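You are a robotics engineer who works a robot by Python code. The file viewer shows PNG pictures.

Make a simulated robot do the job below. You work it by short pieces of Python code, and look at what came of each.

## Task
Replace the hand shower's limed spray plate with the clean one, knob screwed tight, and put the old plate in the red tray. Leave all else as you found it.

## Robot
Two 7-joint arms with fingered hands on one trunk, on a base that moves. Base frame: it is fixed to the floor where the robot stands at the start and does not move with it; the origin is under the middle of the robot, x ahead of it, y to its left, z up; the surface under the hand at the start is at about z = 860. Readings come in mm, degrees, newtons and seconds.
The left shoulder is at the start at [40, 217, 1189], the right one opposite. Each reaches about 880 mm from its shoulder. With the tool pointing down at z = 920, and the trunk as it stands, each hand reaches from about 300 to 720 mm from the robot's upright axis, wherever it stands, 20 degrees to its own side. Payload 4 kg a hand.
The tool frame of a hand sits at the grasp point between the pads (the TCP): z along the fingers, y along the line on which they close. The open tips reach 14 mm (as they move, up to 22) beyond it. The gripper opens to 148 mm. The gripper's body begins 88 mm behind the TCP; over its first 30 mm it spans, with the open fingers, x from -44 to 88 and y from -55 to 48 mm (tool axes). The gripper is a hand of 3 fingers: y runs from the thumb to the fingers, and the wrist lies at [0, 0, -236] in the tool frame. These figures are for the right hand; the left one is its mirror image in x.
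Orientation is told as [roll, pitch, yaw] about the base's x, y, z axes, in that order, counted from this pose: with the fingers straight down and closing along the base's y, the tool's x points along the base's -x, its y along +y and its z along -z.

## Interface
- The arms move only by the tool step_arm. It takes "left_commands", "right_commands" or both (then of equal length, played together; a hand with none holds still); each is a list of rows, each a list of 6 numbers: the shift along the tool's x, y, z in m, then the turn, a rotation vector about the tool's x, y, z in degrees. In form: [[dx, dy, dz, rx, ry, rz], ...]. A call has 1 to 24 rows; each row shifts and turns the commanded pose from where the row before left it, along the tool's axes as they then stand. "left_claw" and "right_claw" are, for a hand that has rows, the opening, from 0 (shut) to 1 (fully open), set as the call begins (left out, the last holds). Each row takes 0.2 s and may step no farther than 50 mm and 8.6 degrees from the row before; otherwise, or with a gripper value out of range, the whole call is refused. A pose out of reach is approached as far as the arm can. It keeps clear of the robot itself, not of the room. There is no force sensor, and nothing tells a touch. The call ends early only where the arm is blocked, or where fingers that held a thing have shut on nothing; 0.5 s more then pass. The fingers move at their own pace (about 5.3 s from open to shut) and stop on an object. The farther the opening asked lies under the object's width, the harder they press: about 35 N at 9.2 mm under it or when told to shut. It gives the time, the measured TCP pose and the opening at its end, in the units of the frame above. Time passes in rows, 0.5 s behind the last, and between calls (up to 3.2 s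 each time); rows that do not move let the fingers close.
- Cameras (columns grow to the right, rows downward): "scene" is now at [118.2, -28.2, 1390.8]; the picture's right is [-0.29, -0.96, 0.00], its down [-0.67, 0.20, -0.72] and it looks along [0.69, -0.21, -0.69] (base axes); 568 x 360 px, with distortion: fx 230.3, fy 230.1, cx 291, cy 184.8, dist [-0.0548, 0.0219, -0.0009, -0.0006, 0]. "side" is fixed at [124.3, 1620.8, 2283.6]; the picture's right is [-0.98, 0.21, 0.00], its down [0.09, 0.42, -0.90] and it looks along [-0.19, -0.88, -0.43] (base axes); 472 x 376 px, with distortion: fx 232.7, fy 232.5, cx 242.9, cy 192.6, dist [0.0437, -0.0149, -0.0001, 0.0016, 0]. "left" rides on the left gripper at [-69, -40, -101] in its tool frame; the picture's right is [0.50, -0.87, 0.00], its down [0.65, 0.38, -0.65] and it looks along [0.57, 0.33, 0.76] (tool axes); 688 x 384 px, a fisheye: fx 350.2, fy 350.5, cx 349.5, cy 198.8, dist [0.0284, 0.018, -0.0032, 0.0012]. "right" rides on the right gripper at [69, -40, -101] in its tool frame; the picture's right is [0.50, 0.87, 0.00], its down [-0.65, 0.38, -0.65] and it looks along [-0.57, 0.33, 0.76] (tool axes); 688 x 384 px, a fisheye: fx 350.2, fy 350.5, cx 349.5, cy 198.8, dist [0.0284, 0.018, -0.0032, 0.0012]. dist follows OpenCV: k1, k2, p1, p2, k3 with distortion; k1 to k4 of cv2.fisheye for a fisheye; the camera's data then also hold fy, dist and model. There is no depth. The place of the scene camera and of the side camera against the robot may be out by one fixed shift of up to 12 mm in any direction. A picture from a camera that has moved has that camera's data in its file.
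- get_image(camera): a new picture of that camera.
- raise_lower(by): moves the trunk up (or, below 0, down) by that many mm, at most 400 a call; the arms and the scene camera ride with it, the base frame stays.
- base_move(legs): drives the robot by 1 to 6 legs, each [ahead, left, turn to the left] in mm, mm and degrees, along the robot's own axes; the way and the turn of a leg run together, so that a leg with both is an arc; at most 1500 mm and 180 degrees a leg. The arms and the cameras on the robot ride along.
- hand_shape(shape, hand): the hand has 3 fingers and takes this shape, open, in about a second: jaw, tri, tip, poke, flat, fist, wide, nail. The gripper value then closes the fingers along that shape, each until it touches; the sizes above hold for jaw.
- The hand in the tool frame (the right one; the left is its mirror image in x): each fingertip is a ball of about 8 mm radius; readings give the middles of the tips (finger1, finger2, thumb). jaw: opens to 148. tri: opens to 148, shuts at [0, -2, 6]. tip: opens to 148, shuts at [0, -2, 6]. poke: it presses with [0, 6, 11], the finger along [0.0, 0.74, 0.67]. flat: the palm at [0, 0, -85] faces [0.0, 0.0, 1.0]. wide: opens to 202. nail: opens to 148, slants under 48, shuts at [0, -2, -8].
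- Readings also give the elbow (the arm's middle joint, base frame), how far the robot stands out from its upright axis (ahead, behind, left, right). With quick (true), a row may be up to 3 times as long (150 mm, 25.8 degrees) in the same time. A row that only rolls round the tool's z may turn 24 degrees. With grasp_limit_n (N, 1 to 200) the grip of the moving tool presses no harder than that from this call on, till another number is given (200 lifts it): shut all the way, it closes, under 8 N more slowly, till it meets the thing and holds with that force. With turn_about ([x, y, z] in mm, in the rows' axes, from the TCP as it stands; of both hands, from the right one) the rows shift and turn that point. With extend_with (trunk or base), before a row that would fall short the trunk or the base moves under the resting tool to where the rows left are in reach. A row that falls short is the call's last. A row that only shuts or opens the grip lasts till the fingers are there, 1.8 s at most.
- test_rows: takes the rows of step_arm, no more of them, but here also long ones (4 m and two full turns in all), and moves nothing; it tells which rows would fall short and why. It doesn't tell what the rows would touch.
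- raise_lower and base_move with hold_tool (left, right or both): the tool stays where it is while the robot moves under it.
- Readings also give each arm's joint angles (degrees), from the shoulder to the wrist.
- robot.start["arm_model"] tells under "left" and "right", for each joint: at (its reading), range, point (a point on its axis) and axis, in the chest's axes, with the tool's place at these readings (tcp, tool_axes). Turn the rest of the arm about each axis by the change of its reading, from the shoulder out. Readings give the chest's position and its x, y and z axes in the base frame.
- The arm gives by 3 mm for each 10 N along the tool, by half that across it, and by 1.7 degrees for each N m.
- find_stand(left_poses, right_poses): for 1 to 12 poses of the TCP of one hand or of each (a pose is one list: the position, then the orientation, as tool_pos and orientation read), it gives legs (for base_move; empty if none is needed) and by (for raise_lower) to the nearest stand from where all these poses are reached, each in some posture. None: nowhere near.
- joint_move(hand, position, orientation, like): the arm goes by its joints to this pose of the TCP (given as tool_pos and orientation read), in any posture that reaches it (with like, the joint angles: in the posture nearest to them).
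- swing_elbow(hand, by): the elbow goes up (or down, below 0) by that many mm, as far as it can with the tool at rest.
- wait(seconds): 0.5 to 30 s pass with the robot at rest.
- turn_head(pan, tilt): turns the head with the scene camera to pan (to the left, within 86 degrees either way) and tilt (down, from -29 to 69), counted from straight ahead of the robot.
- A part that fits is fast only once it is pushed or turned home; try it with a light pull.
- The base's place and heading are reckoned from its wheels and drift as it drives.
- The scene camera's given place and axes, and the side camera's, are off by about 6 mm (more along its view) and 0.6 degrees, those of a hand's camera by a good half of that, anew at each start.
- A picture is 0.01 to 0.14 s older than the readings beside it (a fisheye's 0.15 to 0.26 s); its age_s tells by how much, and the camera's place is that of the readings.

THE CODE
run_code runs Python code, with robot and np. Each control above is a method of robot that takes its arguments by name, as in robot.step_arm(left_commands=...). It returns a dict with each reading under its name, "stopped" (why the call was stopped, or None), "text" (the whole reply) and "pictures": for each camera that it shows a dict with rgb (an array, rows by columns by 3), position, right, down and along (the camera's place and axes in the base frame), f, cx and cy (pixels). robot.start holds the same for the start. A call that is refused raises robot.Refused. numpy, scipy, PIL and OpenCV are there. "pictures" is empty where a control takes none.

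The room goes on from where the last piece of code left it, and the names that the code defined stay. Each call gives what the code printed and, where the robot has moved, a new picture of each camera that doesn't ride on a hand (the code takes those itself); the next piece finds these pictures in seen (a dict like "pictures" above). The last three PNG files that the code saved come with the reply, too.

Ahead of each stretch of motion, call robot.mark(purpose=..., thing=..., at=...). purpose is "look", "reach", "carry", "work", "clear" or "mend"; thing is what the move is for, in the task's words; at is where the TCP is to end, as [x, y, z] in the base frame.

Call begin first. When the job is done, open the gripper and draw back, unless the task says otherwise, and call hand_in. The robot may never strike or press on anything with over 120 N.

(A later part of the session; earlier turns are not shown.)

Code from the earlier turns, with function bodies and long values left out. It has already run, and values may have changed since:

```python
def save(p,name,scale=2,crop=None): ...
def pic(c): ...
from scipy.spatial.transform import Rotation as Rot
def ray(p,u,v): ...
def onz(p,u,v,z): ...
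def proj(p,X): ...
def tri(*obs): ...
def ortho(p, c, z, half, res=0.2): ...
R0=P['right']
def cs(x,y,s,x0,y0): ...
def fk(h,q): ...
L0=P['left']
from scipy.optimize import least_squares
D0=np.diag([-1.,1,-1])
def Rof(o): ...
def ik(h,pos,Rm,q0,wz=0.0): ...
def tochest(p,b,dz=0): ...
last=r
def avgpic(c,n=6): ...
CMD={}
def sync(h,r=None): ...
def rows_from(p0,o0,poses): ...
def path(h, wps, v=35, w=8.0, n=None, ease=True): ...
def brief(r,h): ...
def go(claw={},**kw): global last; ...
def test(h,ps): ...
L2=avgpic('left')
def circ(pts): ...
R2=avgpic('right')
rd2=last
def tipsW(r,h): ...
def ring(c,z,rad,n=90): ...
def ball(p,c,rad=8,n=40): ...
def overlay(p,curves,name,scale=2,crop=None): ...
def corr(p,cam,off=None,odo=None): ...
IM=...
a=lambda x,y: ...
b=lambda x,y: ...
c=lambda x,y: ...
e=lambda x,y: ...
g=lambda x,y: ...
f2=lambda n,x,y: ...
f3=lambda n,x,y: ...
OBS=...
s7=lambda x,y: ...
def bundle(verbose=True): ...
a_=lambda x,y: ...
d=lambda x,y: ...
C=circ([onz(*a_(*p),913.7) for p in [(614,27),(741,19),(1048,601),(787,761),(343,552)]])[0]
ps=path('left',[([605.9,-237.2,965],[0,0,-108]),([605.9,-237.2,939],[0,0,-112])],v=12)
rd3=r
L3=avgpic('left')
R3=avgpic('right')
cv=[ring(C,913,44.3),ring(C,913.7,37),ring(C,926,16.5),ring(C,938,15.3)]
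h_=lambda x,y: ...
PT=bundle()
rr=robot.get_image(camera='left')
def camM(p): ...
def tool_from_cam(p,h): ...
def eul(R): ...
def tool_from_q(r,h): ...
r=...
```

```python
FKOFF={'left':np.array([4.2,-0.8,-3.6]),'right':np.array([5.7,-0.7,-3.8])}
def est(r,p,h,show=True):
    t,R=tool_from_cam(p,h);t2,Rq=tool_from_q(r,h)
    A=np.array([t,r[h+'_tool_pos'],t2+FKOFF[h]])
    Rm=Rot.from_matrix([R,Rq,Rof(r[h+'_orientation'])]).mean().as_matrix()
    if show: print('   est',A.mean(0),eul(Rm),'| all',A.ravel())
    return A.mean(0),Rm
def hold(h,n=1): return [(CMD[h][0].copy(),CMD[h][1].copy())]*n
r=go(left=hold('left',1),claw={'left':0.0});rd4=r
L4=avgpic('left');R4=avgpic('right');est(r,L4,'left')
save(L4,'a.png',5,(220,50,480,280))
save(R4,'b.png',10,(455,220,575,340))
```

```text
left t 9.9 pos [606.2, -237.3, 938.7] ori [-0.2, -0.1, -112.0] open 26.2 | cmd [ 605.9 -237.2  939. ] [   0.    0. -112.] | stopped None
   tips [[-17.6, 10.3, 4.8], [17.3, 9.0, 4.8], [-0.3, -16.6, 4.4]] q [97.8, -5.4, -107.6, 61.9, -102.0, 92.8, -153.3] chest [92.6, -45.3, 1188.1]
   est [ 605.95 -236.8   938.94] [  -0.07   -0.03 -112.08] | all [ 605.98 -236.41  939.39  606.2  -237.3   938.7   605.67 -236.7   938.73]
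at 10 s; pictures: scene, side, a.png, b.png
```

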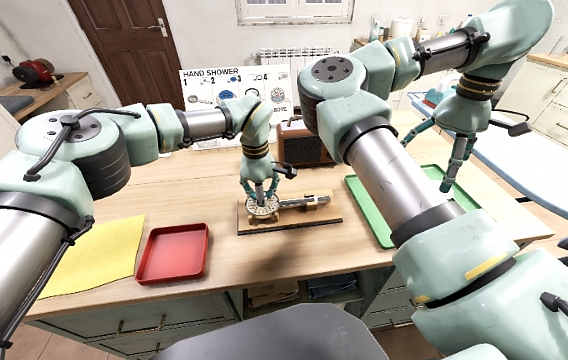

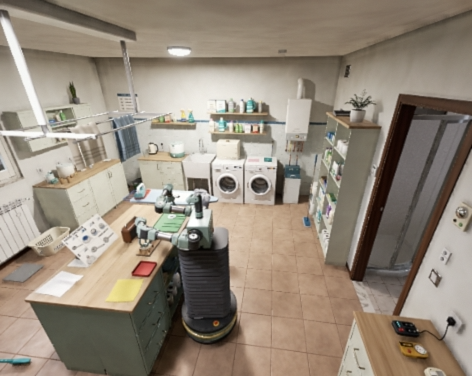

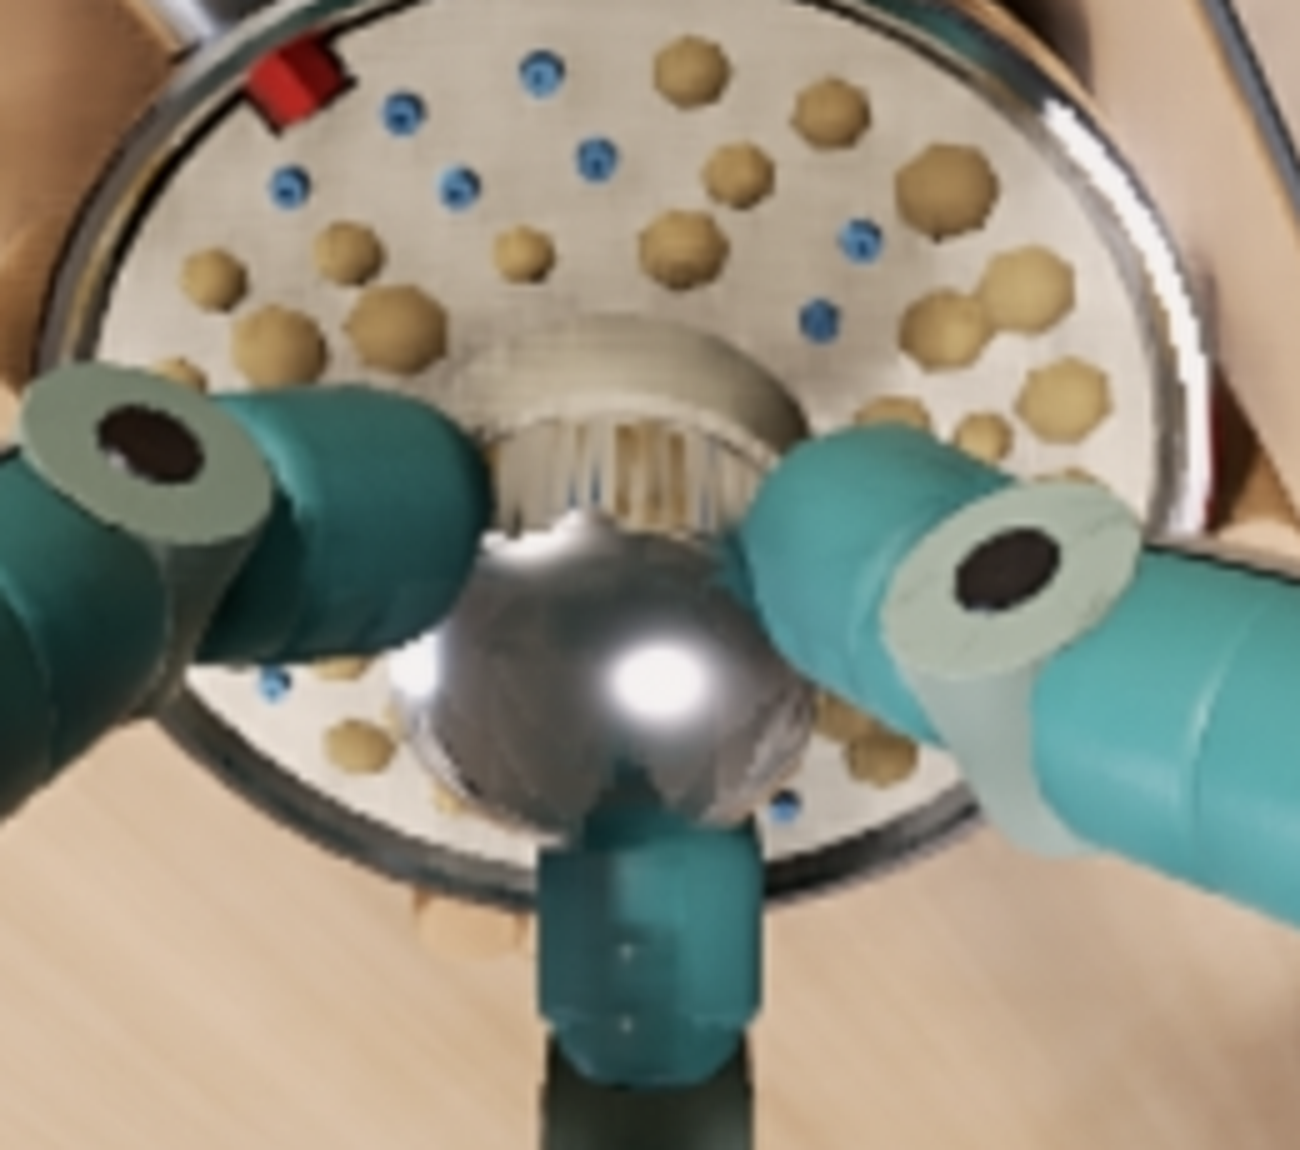

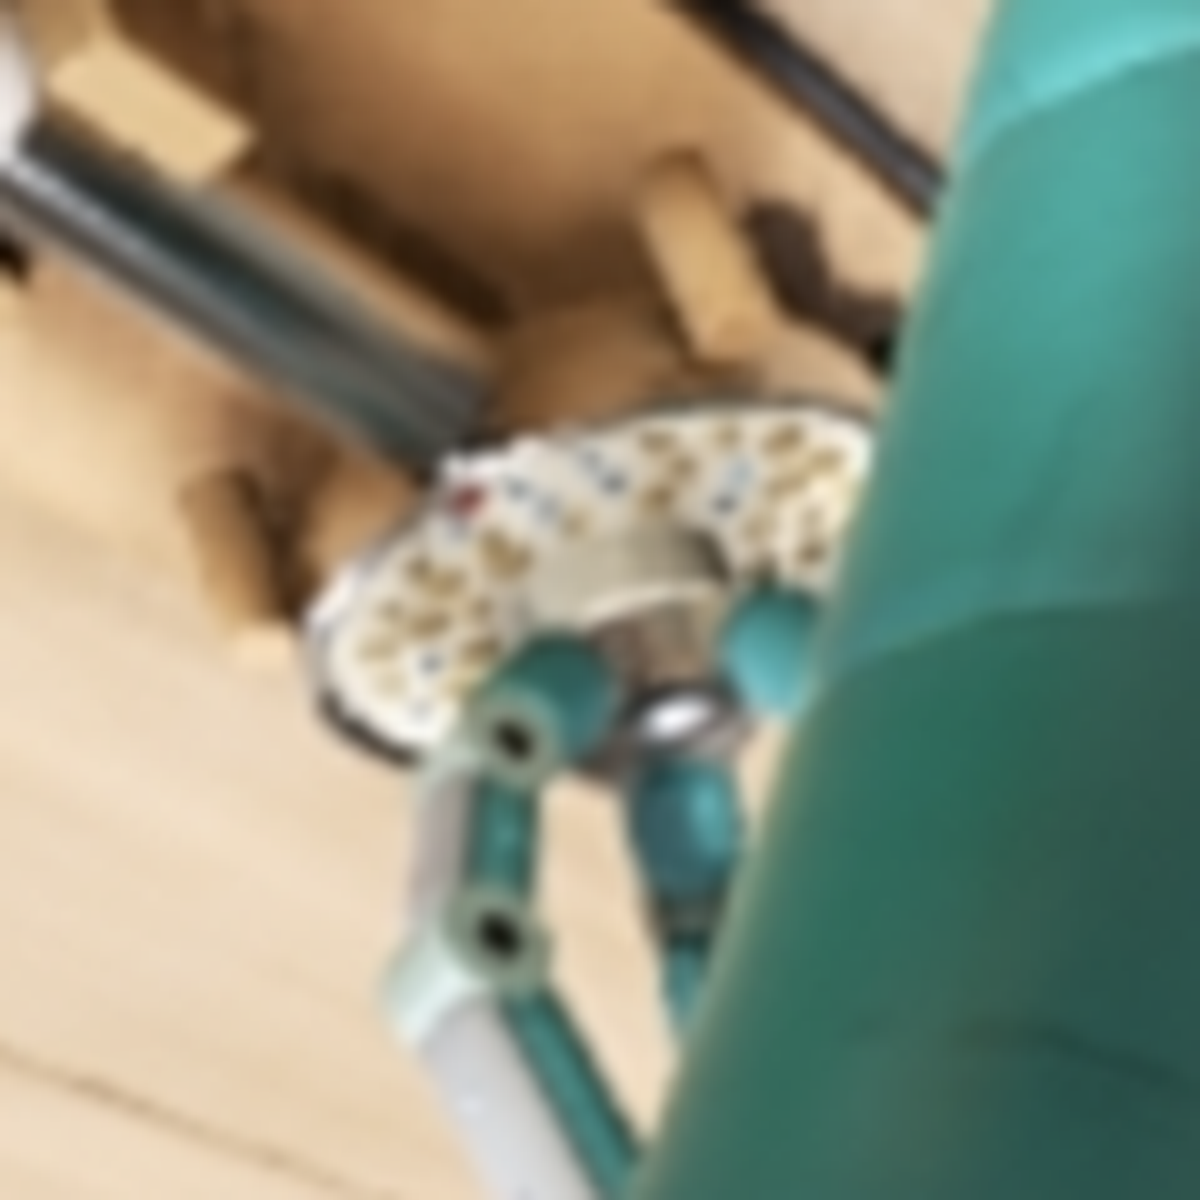

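```python
from scipy import ndimage as ndi
def blobs(p,th=18):
    im=p['rgb'].astype(float);s=im[...,2]-0.5*(im[...,0]+im[...,1]);m=(s>th-10)&(im[...,2]>im[...,1]+8)&(im[...,2]>im[...,0]+th)
    lab,n=ndi.label(ndi.binary_closing(m));out=[]
    for i in range(1,n+1):
        mm=ndi.binary_fill_holes(lab==i);A=mm.sum()
        if 4<=A<=130: y,x=ndi.center_of_mass(mm);out.append((x,y,A))
    return np.array(out)
C=np.array([605.95,-237.2])
# plate model (old), from L2
L2c=corr(L2,'left')
B=blobs(L2);W=np.array([onz(L2c,x,y,914) for x,y,_ in B]);W=W[np.linalg.norm(W[:,:2]-C,axis=1)<40]
cc=circ([w for w in W if np.linalg.norm(w[:2]-C)>34])[0];print(cc)
OLD=np.c_[W[:,:2]-cc,np.zeros(len(W))];OLD=OLD[np.linalg.norm(OLD,axis=1)>20]
print(np.c_[np.linalg.norm(OLD,axis=1),np.degrees(np.arctan2(OLD[:,1],OLD[:,0]))])
def fitplate(p,cam,model,x0,tiltsd=1.0,gate=12,th=18):
    q=corr(p,cam);B=blobs(p,th)[:,:2];x=np.array(x0,float)
    tf=lambda x:model@Rot.from_euler('zyx',x[[5,4,3]],degrees=True).as_matrix().T+x[:3]
    for gt in (gate,4,2):
        D=np.linalg.norm(proj(q,tf(x))[:,None]-B[None],axis=2);j=D.argmin(1);ok=D.min(1)<gt
        s=least_squares(lambda x:np.r_[((proj(q,tf(x))[ok]-B[j[ok]])/.3).ravel(),(x[3:5]-np.array(x0[3:5]))/tiltsd,(x[2]-x0[2])/10],x,loss='soft_l1');x=s.x
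    return x,int(ok.sum()),round(float(np.sqrt(np.mean(s.fun[:-3]**2))*.3),2)
for p,r in[(L2,rd2),(L3,rd3),(L4,rd4)]:
    x,n,e_=fitplate(p,'left',OLD,[*C,914,0,0,0]);t,R=tool_from_cam(p,'left')
    print(x,n,e_,'in tool',R.T@(x[:3]-t))
```

```text
[ 606.14 -237.31]
[[  37.08 -134.12]
 [  37.11 -117.78]
 [  37.03 -101.46]
 [  30.04 -119.74]
 [  30.13 -139.42]
 [  30.1  -179.23]
 [  23.13  175.82]
 [  29.95  -39.5 ]
 [  36.97  -19.6 ]
 [  36.92  111.65]
 [  30.09   60.34]
 [  37.21   62.23]]
[ 606.14 -237.31  914.     -0.     -0.      0.  ] 12 0.0 in tool [-10.59  -2.19  86.52]
[ 606.37 -236.88  914.33    0.49    0.33   -0.28] 10 0.28 in tool [ 0.27  1.51 25.1 ]
[ 607.96 -237.84  916.9     1.15    1.57    0.15] 9 0.2 in tool [-0.6   2.41 22.48]
at 10 s; pictures: none, as the robot has not moved
```

```python
C=np.array([606.1,-237.2])
KO=np.array([-0.5,2.3,0])
def screw(h,yaw1,z1,step,ko,c,zfirst=None):
    y0=CMD[h][1][2];z0=CMD[h][0][2] if zfirst is None else zfirst
    n=int(np.ceil(abs(yaw1-y0)/step))+1;wt=np.ones(n);wt[0]=wt[-1]=.5;s=np.cumsum(wt)/wt.sum()
    out=[]
    for t in s:
        o=np.array([0,0,y0+(yaw1-y0)*t]);out.append((np.array([*c,z0+(z1-z0)*t])-Rof(o)@ko,o))
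    return out
def look_left(x0=None):
    p=avgpic('left',4);t,R=est(last,p,'left');tc,Rc=tool_from_cam(p,'left')
    x,n,e_=fitplate(p,'left',OLD,x0 or [*C,915,0,0,0],tiltsd=1.5)
    loc=Rc.T@(x[:3]-tc);print('   plate',x,n,e_,'in tool',loc,'world',t+R@loc)
    return p
robot.mark(purpose="work",thing="knob",at=[606,-237,939])
r=go(left=screw('left',-42,937.5,8,KO,C,zfirst=937.5))
L5=look_left();R5=avgpic('right')
save(L5,'a.png',5,(220,50,480,280))
save(R5,'b.png',6,(375,160,575,340))
```

```text
left t 12.6 pos [603.9, -239.8, 937.4] ori [-0.3, 0.0, -42.1] open 26.0 | cmd [ 604.19 -238.57  937.5 ] [  0.   0. -42.] | stopped None
   tips [[-12.9, 15.5, 3.4], [21.2, 4.6, 5.2], [0.4, -14.7, 4.3]] q [95.7, -5.1, -103.6, 61.9, -107.3, 95.9, -83.7] chest [92.4, -46.5, 1187.9]
   est [ 603.71 -240.04  937.83] [ -0.19  -0.04 -42.13] | all [ 603.45 -239.78  938.64  603.9  -239.8   937.4   603.76 -240.54  937.45]
   plate [ 604.87 -235.91  916.46   -0.17   -1.68    0.86] 8 0.14 in tool [ 1.5   3.89 22.17] world [ 605.17 -236.22  915.64]
at 13 s; pictures: scene, side, a.png, b.png
```

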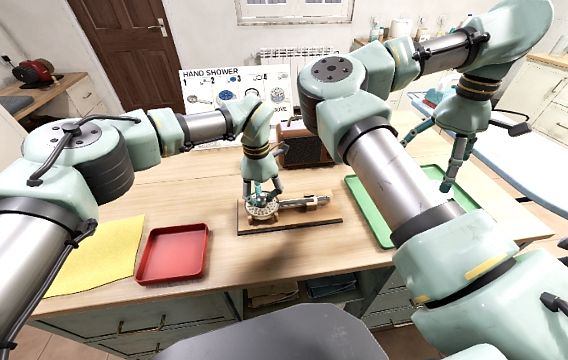

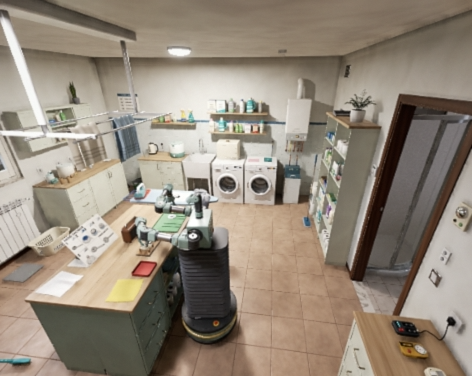

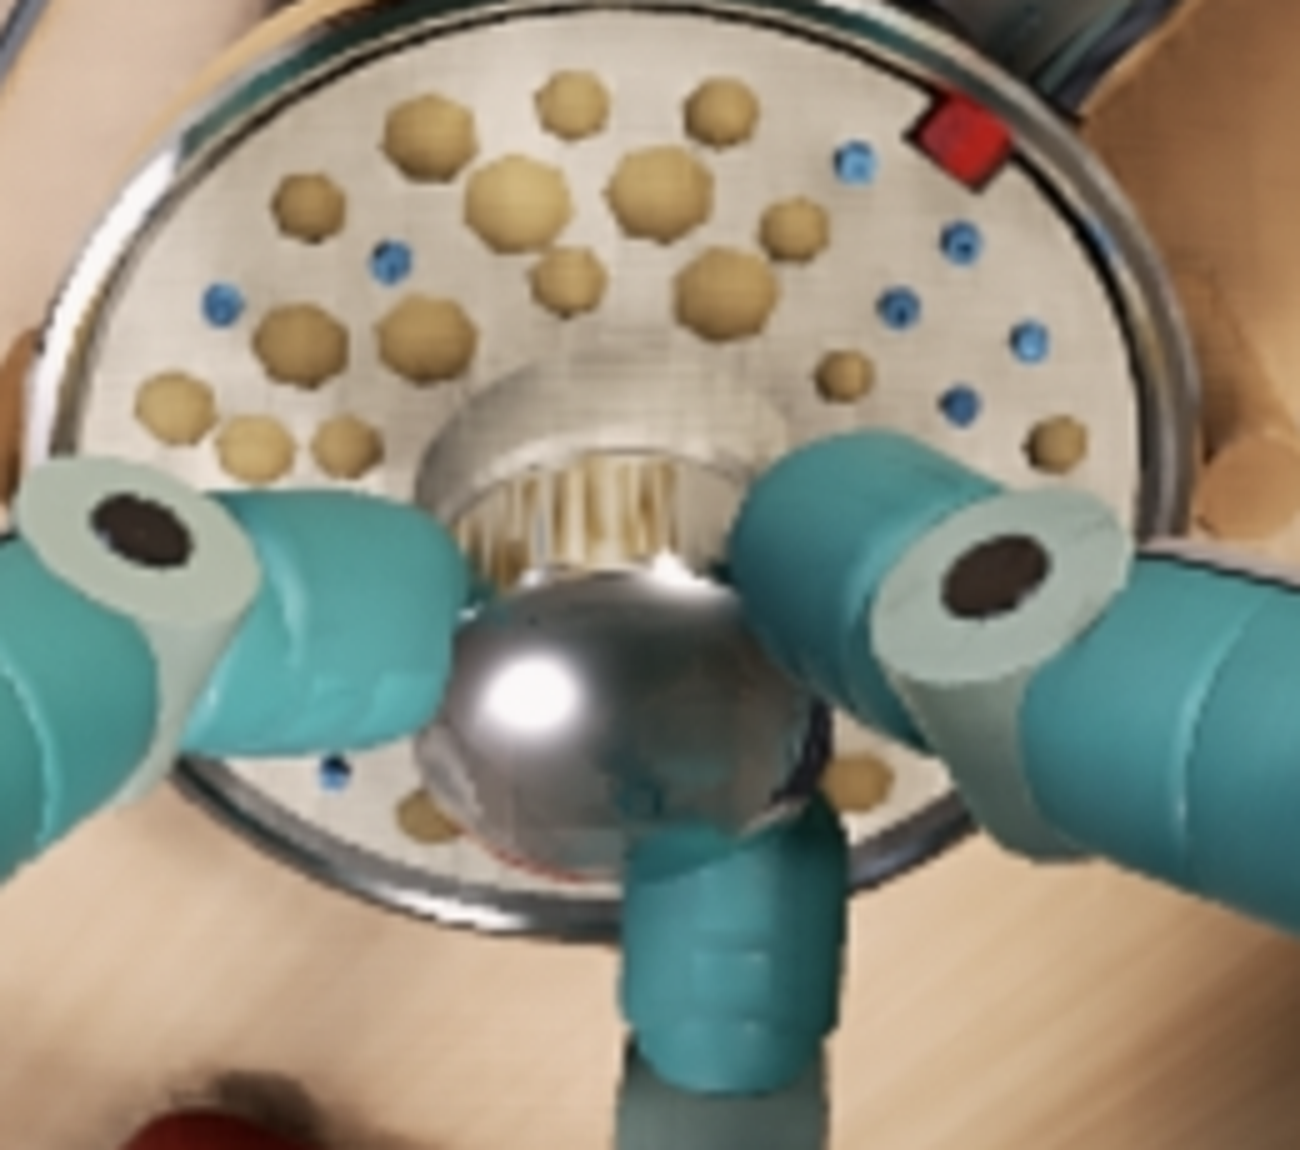

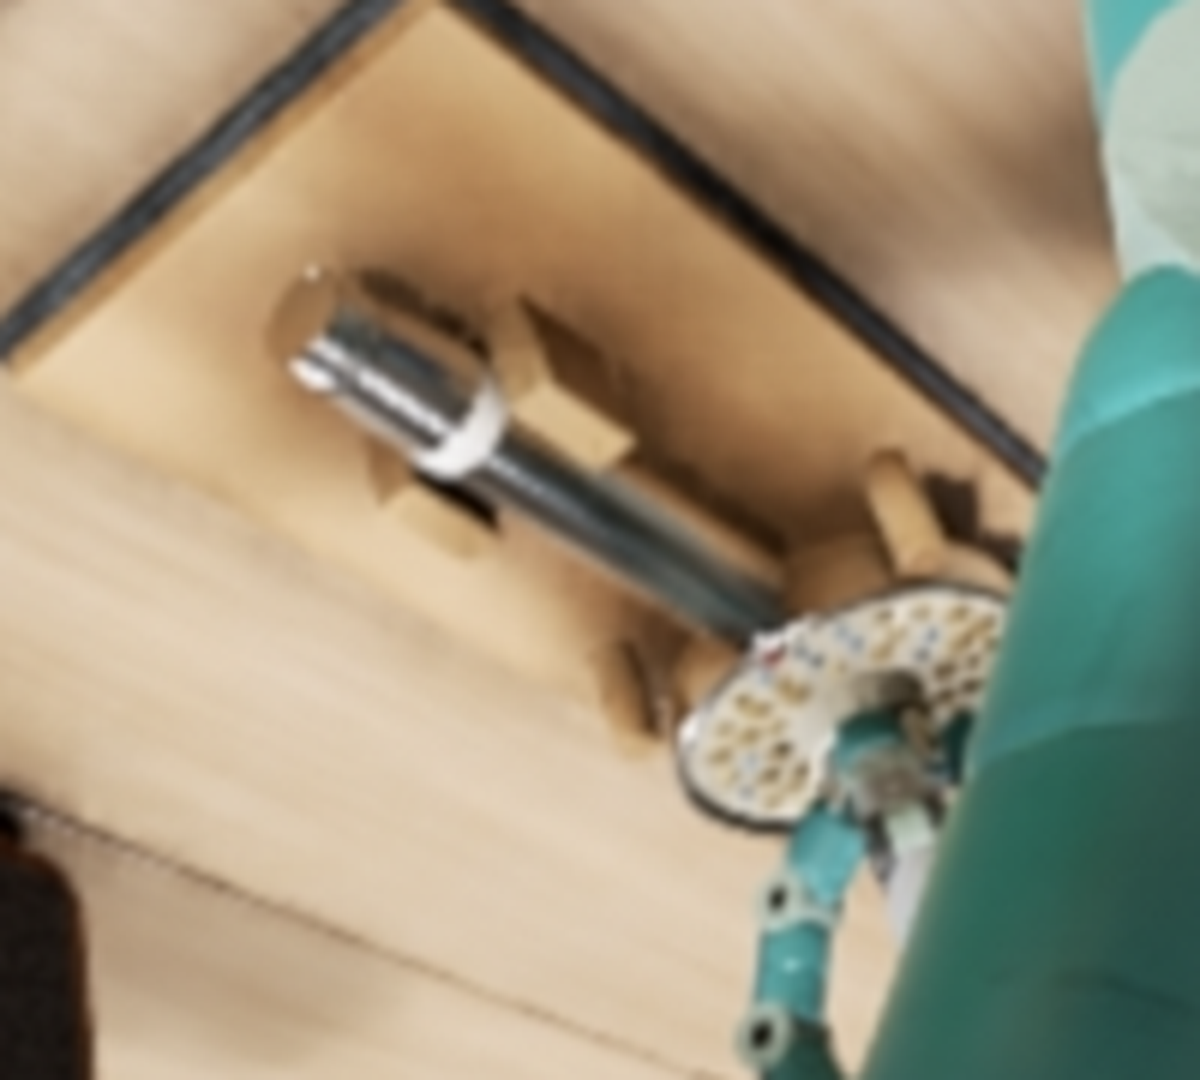

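```python
KO=np.array([0.3,1.8,0])
C_cmd=C+[0.2,0.5]
ps=screw('left',100,937.8,20,KO,C_cmd)
try:
    r=go(left=ps,grasp_limit_n=14)
except robot.Refused as ex:
    print('refused',ex)
L6=look_left();R6=avgpic('right')
save(L6,'a.png',5,(220,50,480,280))
save(R6,'b.png',6,(375,160,575,340))
print([l for l in last['text'].split('\n') if 'allow' in l])
```

```text
left t 15.1 pos [607.5, -235.6, 938.3] ori [0.1, 0.1, 99.7] open 26.9 | cmd [ 608.02 -236.09  937.8 ] [  0.   0. 100.] | stopped None
   tips [[-17.7, 9.8, 4.8], [19.6, 11.6, 5.1], [-0.8, -18.0, 4.9]] q [89.9, -3.9, -92.2, 61.6, -122.9, 106.4, 53.5] chest [91.3, -43.5, 1188.1]
   est [ 607.24 -235.14  938.58] [ 0.05  0.13 99.71] | all [ 607.51 -235.96  938.79  607.5  -235.6   938.3   606.7  -233.86  938.66]
   plate [ 604.38 -237.49  914.14    0.31   -0.08    0.19] 3 0.08 in tool [ 0.93  3.29 24.66] world [ 604.14 -236.68  913.93]
["left joints allow a turn about the tool's z of: [230.0, -130.0]"]
at 15 s; pictures: scene, side, a.png, b.png
```

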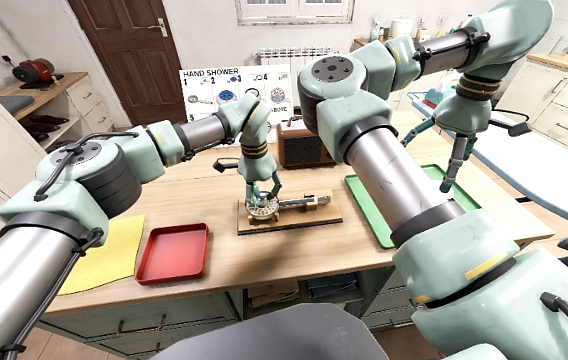

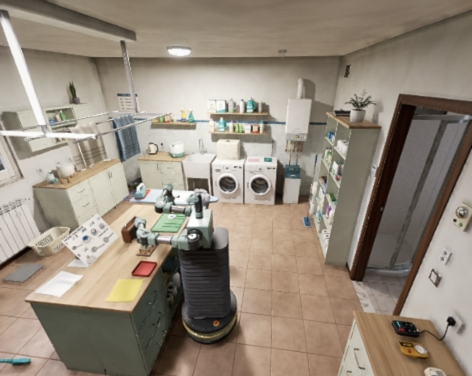

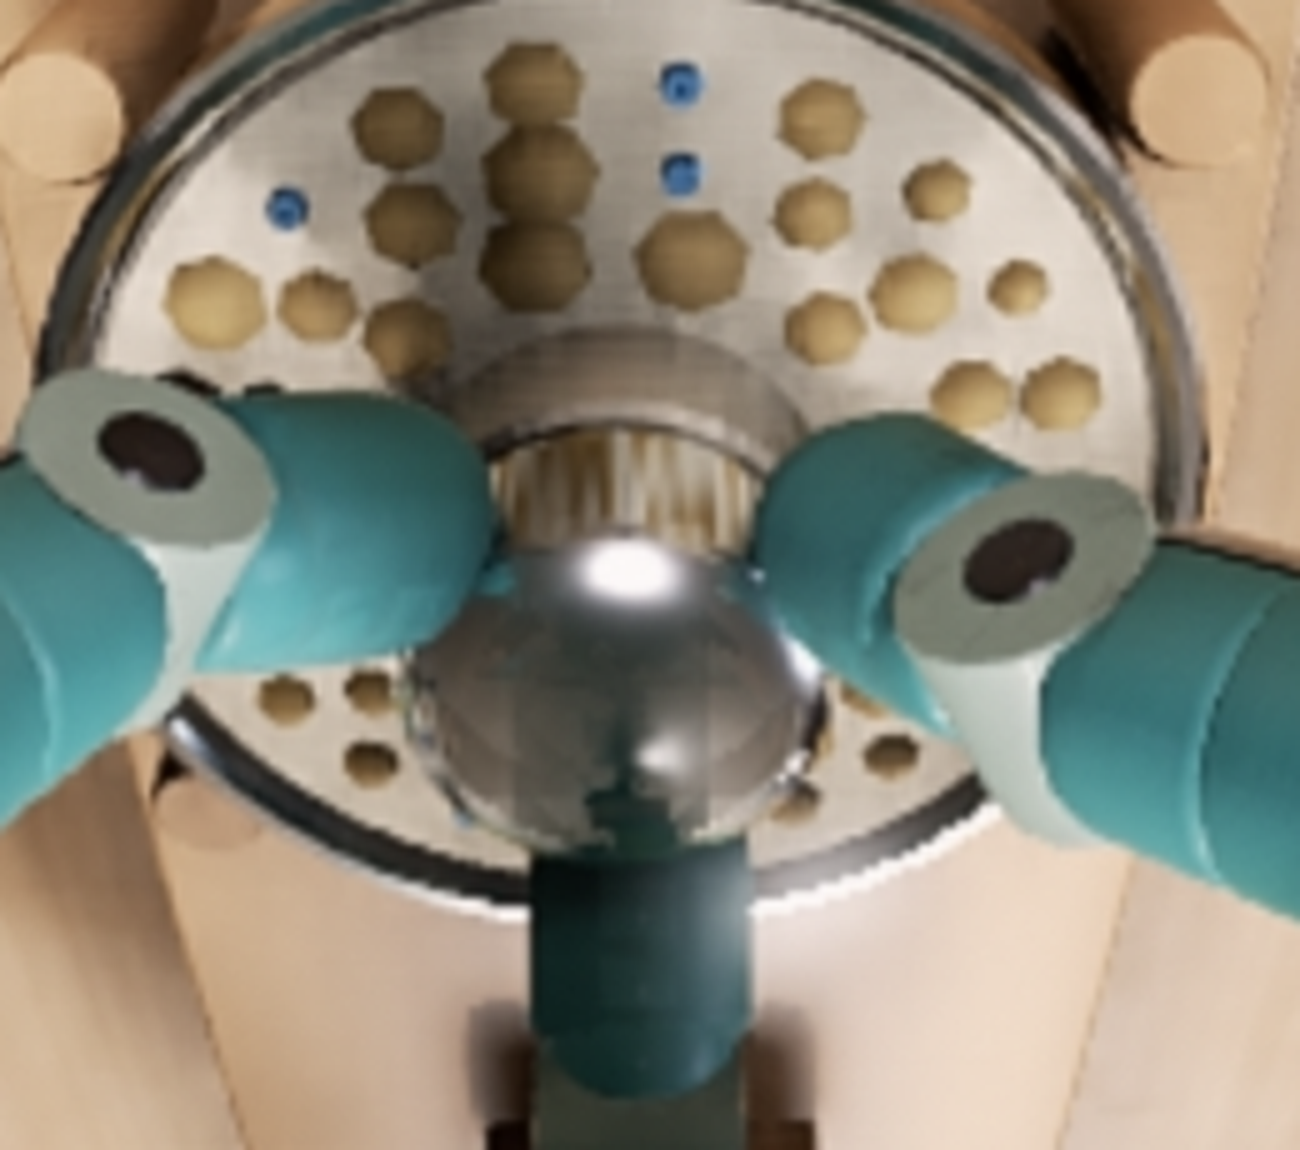

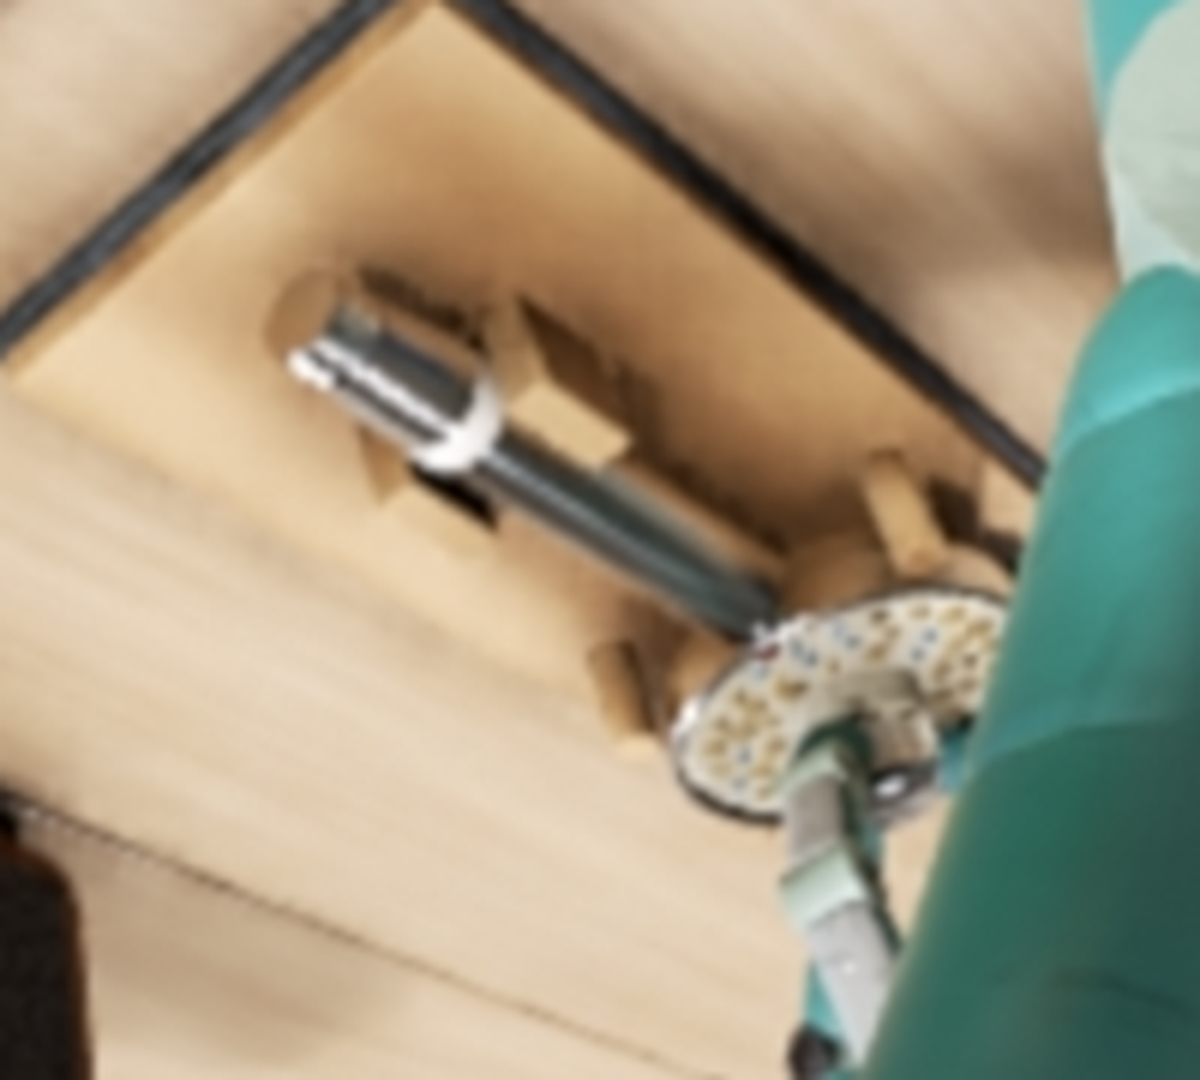

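```python
KO=np.array([0.7,2.4,0])
r=go(left=screw('left',222,941.0,20,KO,C_cmd))
L7=look_left();R7=avgpic('right');rd7=last
save(L7,'a.png',5,(220,50,480,280))
save(R7,'b.png',6,(375,160,575,340))
print([l for l in last['text'].split('\n') if 'allow' in l])
```

```text
left t 17.4 pos [603.0, -235.6, 940.2] ori [-0.2, 0.0, -138.2] open 26.1 | cmd [ 604.17 -235.38  941.  ] [  0.   0. 222.] | stopped None
   tips [[-17.0, 9.8, 4.5], [19.3, 11.5, 5.1], [-0.8, -18.0, 4.9]] q [82.8, -4.2, -77.9, 63.2, -143.8, 121.0, 168.2] chest [92.2, -44.3, 1186.8]
   est [ 602.8  -234.86  940.29] [  -0.13    0.03 -138.19] | all [ 602.79 -235.22  939.96  603.   -235.6   940.2   602.61 -233.75  940.7 ]
   plate [ 605.64 -237.15  916.05    0.85    0.63    0.7 ] 12 0.28 in tool [ 0.82  3.44 23.9 ] world [ 605.69 -236.83  916.38]
["left joints allow a turn about the tool's z of: [350.0, -10.0]"]
at 17 s; pictures: scene, side, a.png, b.png
```

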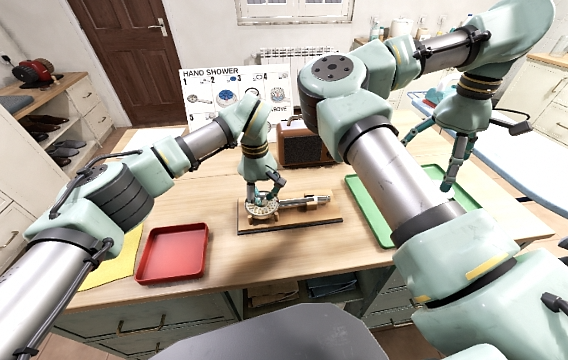

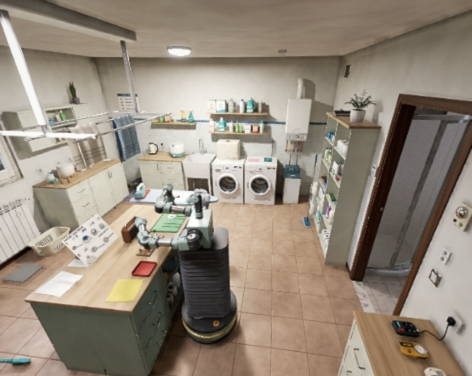

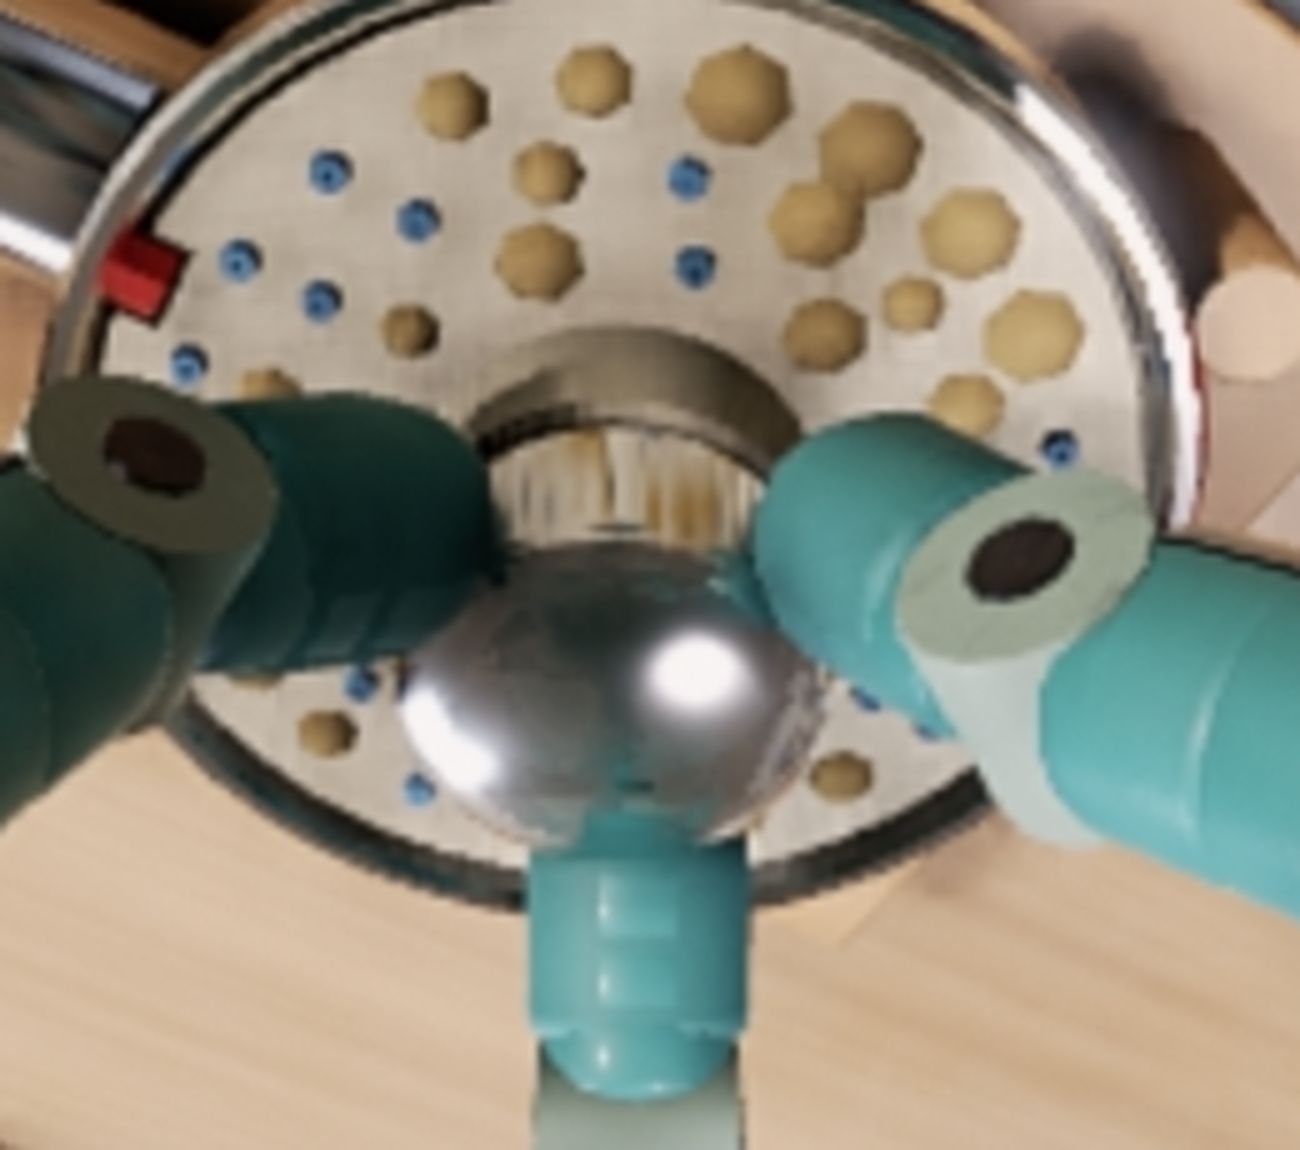

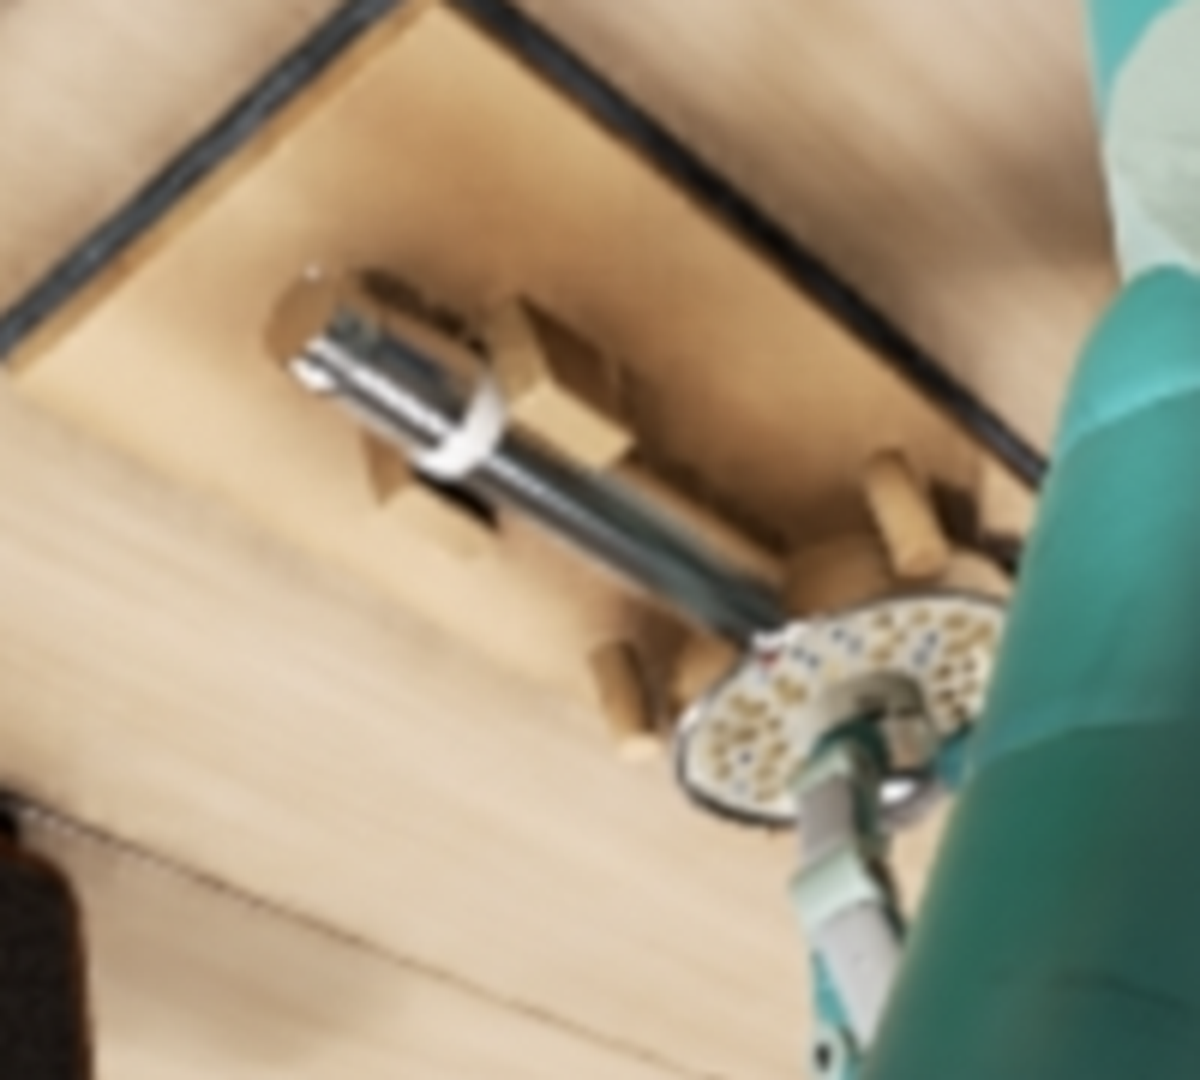

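```python
def regrip(yaw,z,ko,lim,dz=-1.5):
    p,o=CMD['left'];p1=p+[0,0,dz]
    first=[(p1,o),(p1,o)]
    keep=CMD['left'];CMD['left']=(p1,o);ps=screw('left',yaw,z,23.5,ko,C_cmd);CMD['left']=keep
    go(left=first+ps,claw={'left':0.31})
    p=look_left()
    go(left=hold('left',1),claw={'left':0.0},grasp_limit_n=lim)
    return p
robot.mark(purpose="work",thing="knob",at=[606,-237,942])
C_cmd=C+[0.6,0.3]
L8a=regrip(-112,939.3,np.array([0.3,1.5,0]),14);rd8=last
L8=look_left()
save(L8a,'a.png',5,(220,50,480,280));save(L8,'b.png',5,(220,50,480,280))
print([l for l in last['text'].split('\n') if 'allow' in l])
```

```text
left t 21.7 pos [605.2, -236.7, 940.7] ori [-0.1, -0.2, -112.3] open 45.5 | cmd [ 605.2  -236.62  939.3 ] [   0.    0. -112.] | stopped None
   tips [[-26.3, 14.4, 5.6], [27.8, 15.9, 6.1], [0.3, -30.7, 5.6]] q [97.8, -5.1, -107.4, 62.4, -102.3, 92.8, -153.3] chest [92.3, -45.0, 1188.9]
   est [ 605.12 -236.08  940.36] [   0.06   -0.09 -112.35] | all [ 604.82 -236.19  940.43  605.2  -236.7   940.7   605.33 -235.35  939.96]
   plate [ 606.12 -237.04  916.03    0.7     0.03   -0.29] 9 0.18 in tool [-0.29  1.51 24.4 ] world [ 606.41 -236.96  915.97]
left t 23.2 pos [605.3, -236.5, 940.4] ori [0.0, -0.1, -112.3] open 25.8 | cmd [ 605.2  -236.62  939.3 ] [   0.    0. -112.] | stopped None
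   tips [[-18.5, 9.3, 5.2], [17.8, 9.4, 5.8], [-0.4, -19.6, 5.9]] q [97.8, -5.1, -107.4, 62.4, -102.3, 92.8, -153.2] chest [92.4, -44.9, 1188.9]
   est [ 605.2  -235.9   940.14] [   0.08   -0.06 -112.28] | all [ 604.9  -235.97  940.11  605.3  -236.5   940.4   605.42 -235.22  939.91]
   plate [ 606.2  -237.22  915.86    0.66    0.09    0.32] 9 0.17 in tool [-0.66  1.67 24.25] world [ 606.52 -237.17  915.89]
["left joints allow a turn about the tool's z of: [10.0, -350.0]"]
at 23 s; pictures: scene, side, a.png, b.png
```

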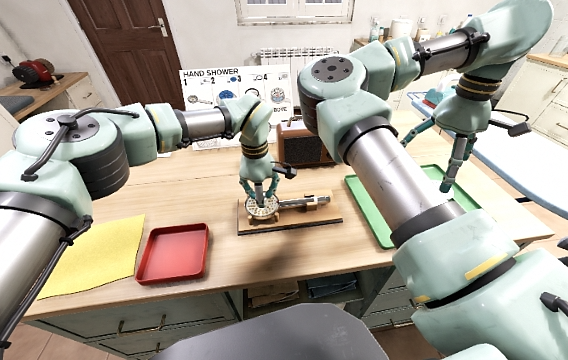

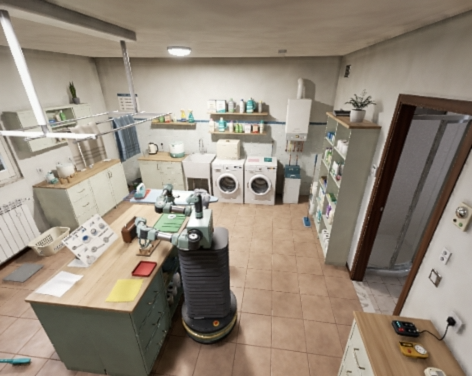

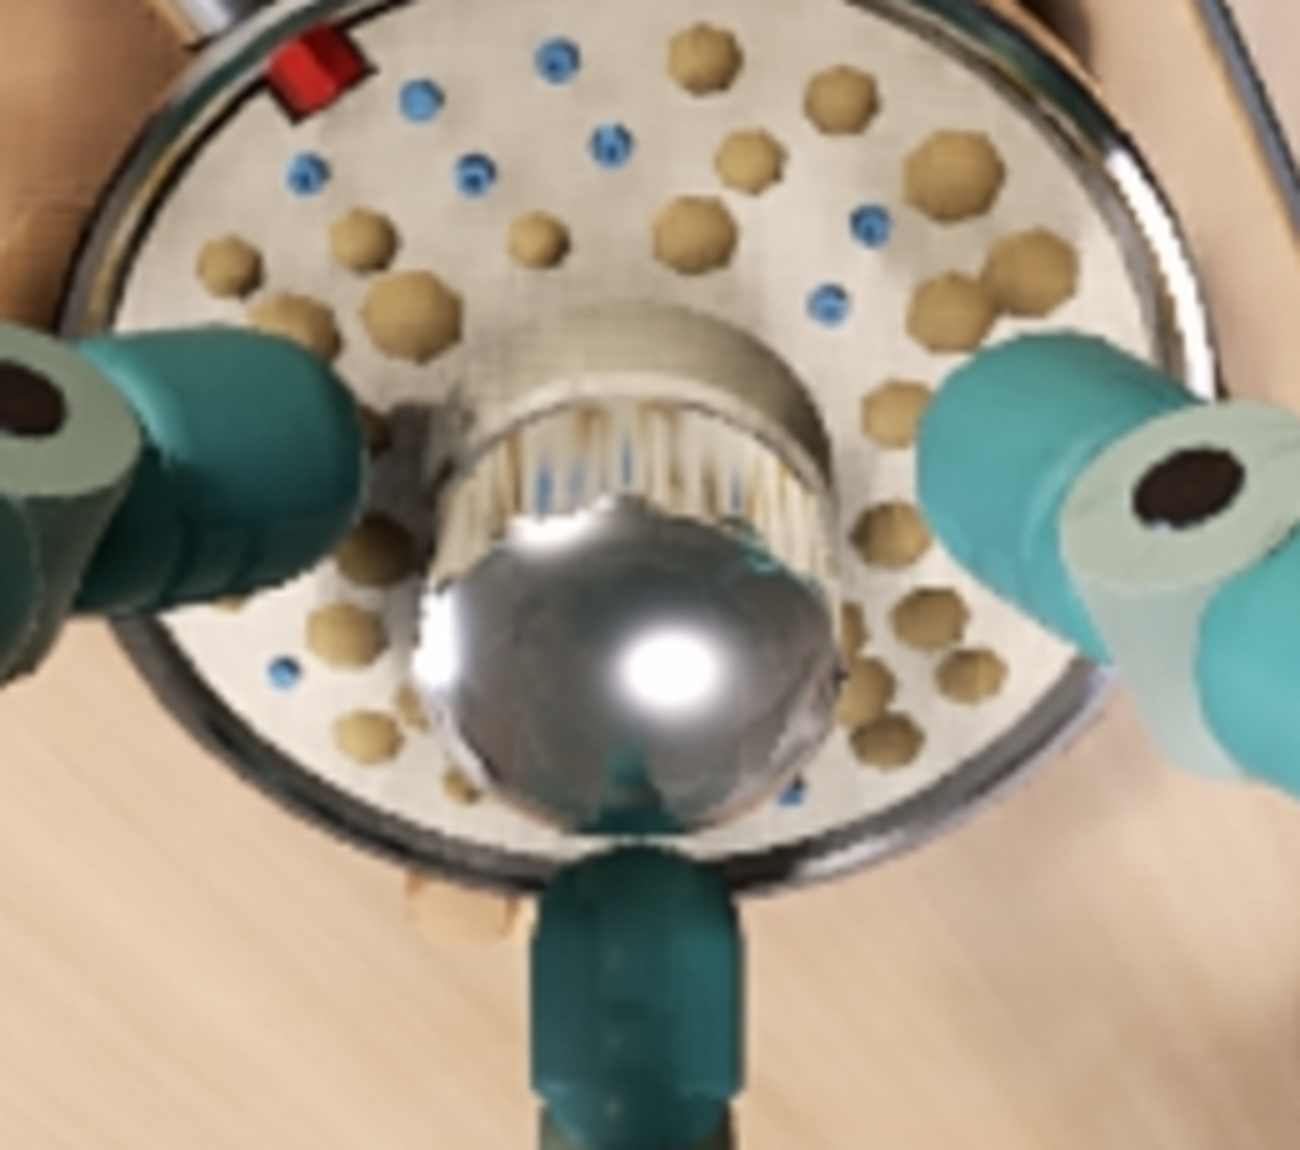

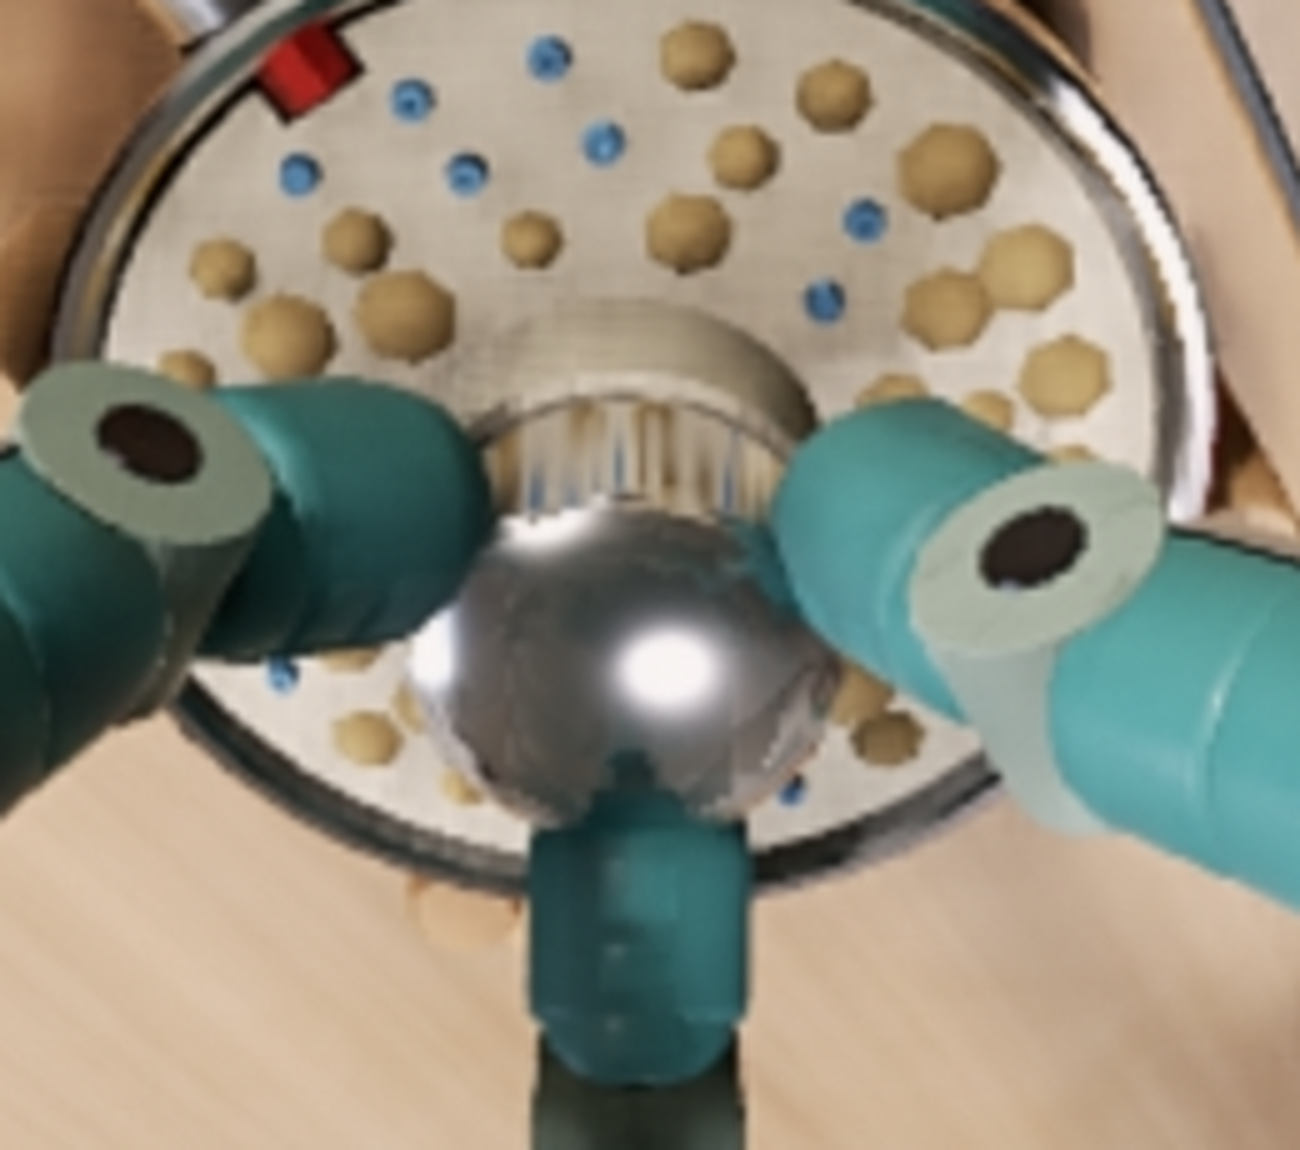

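```python
KO=np.array([-0.2,1.6,0])
r=go(left=screw('left',222,946.0,23,KO,C_cmd))
L9=look_left();R9=avgpic('right');rd9=last
save(L9,'a.png',5,(220,50,480,280))
save(R9,'b.png',6,(375,160,575,340))
print([l for l in last['text'].split('\n') if 'allow' in l])
```

```text
left t 27.1 pos [604.6, -235.8, 945.2] ori [-0.2, -0.1, -138.2] open 25.5 | cmd [ 605.78 -235.58  946.  ] [  0.   0. 222.] | stopped None
   tips [[-18.1, 11.4, 5.1], [17.8, 9.4, 5.8], [-0.5, -18.2, 4.5]] q [83.2, -4.4, -78.2, 62.5, -143.1, 120.6, 168.1] chest [92.0, -44.2, 1188.0]
   est [ 604.39 -235.34  944.08] [  -0.08   -0.02 -138.17] | all [ 604.73 -235.54  943.55  604.6  -235.8   945.2   603.85 -234.68  943.5 ]
   plate [ 605.62 -236.94  918.29    2.27    0.83    1.34] 10 0.24 in tool [-0.28  1.7  25.26] world [ 605.29 -236.78  918.82]
["left joints allow a turn about the tool's z of: [350.0, -10.0]"]
at 27 s; pictures: scene, side, a.png, b.png
```

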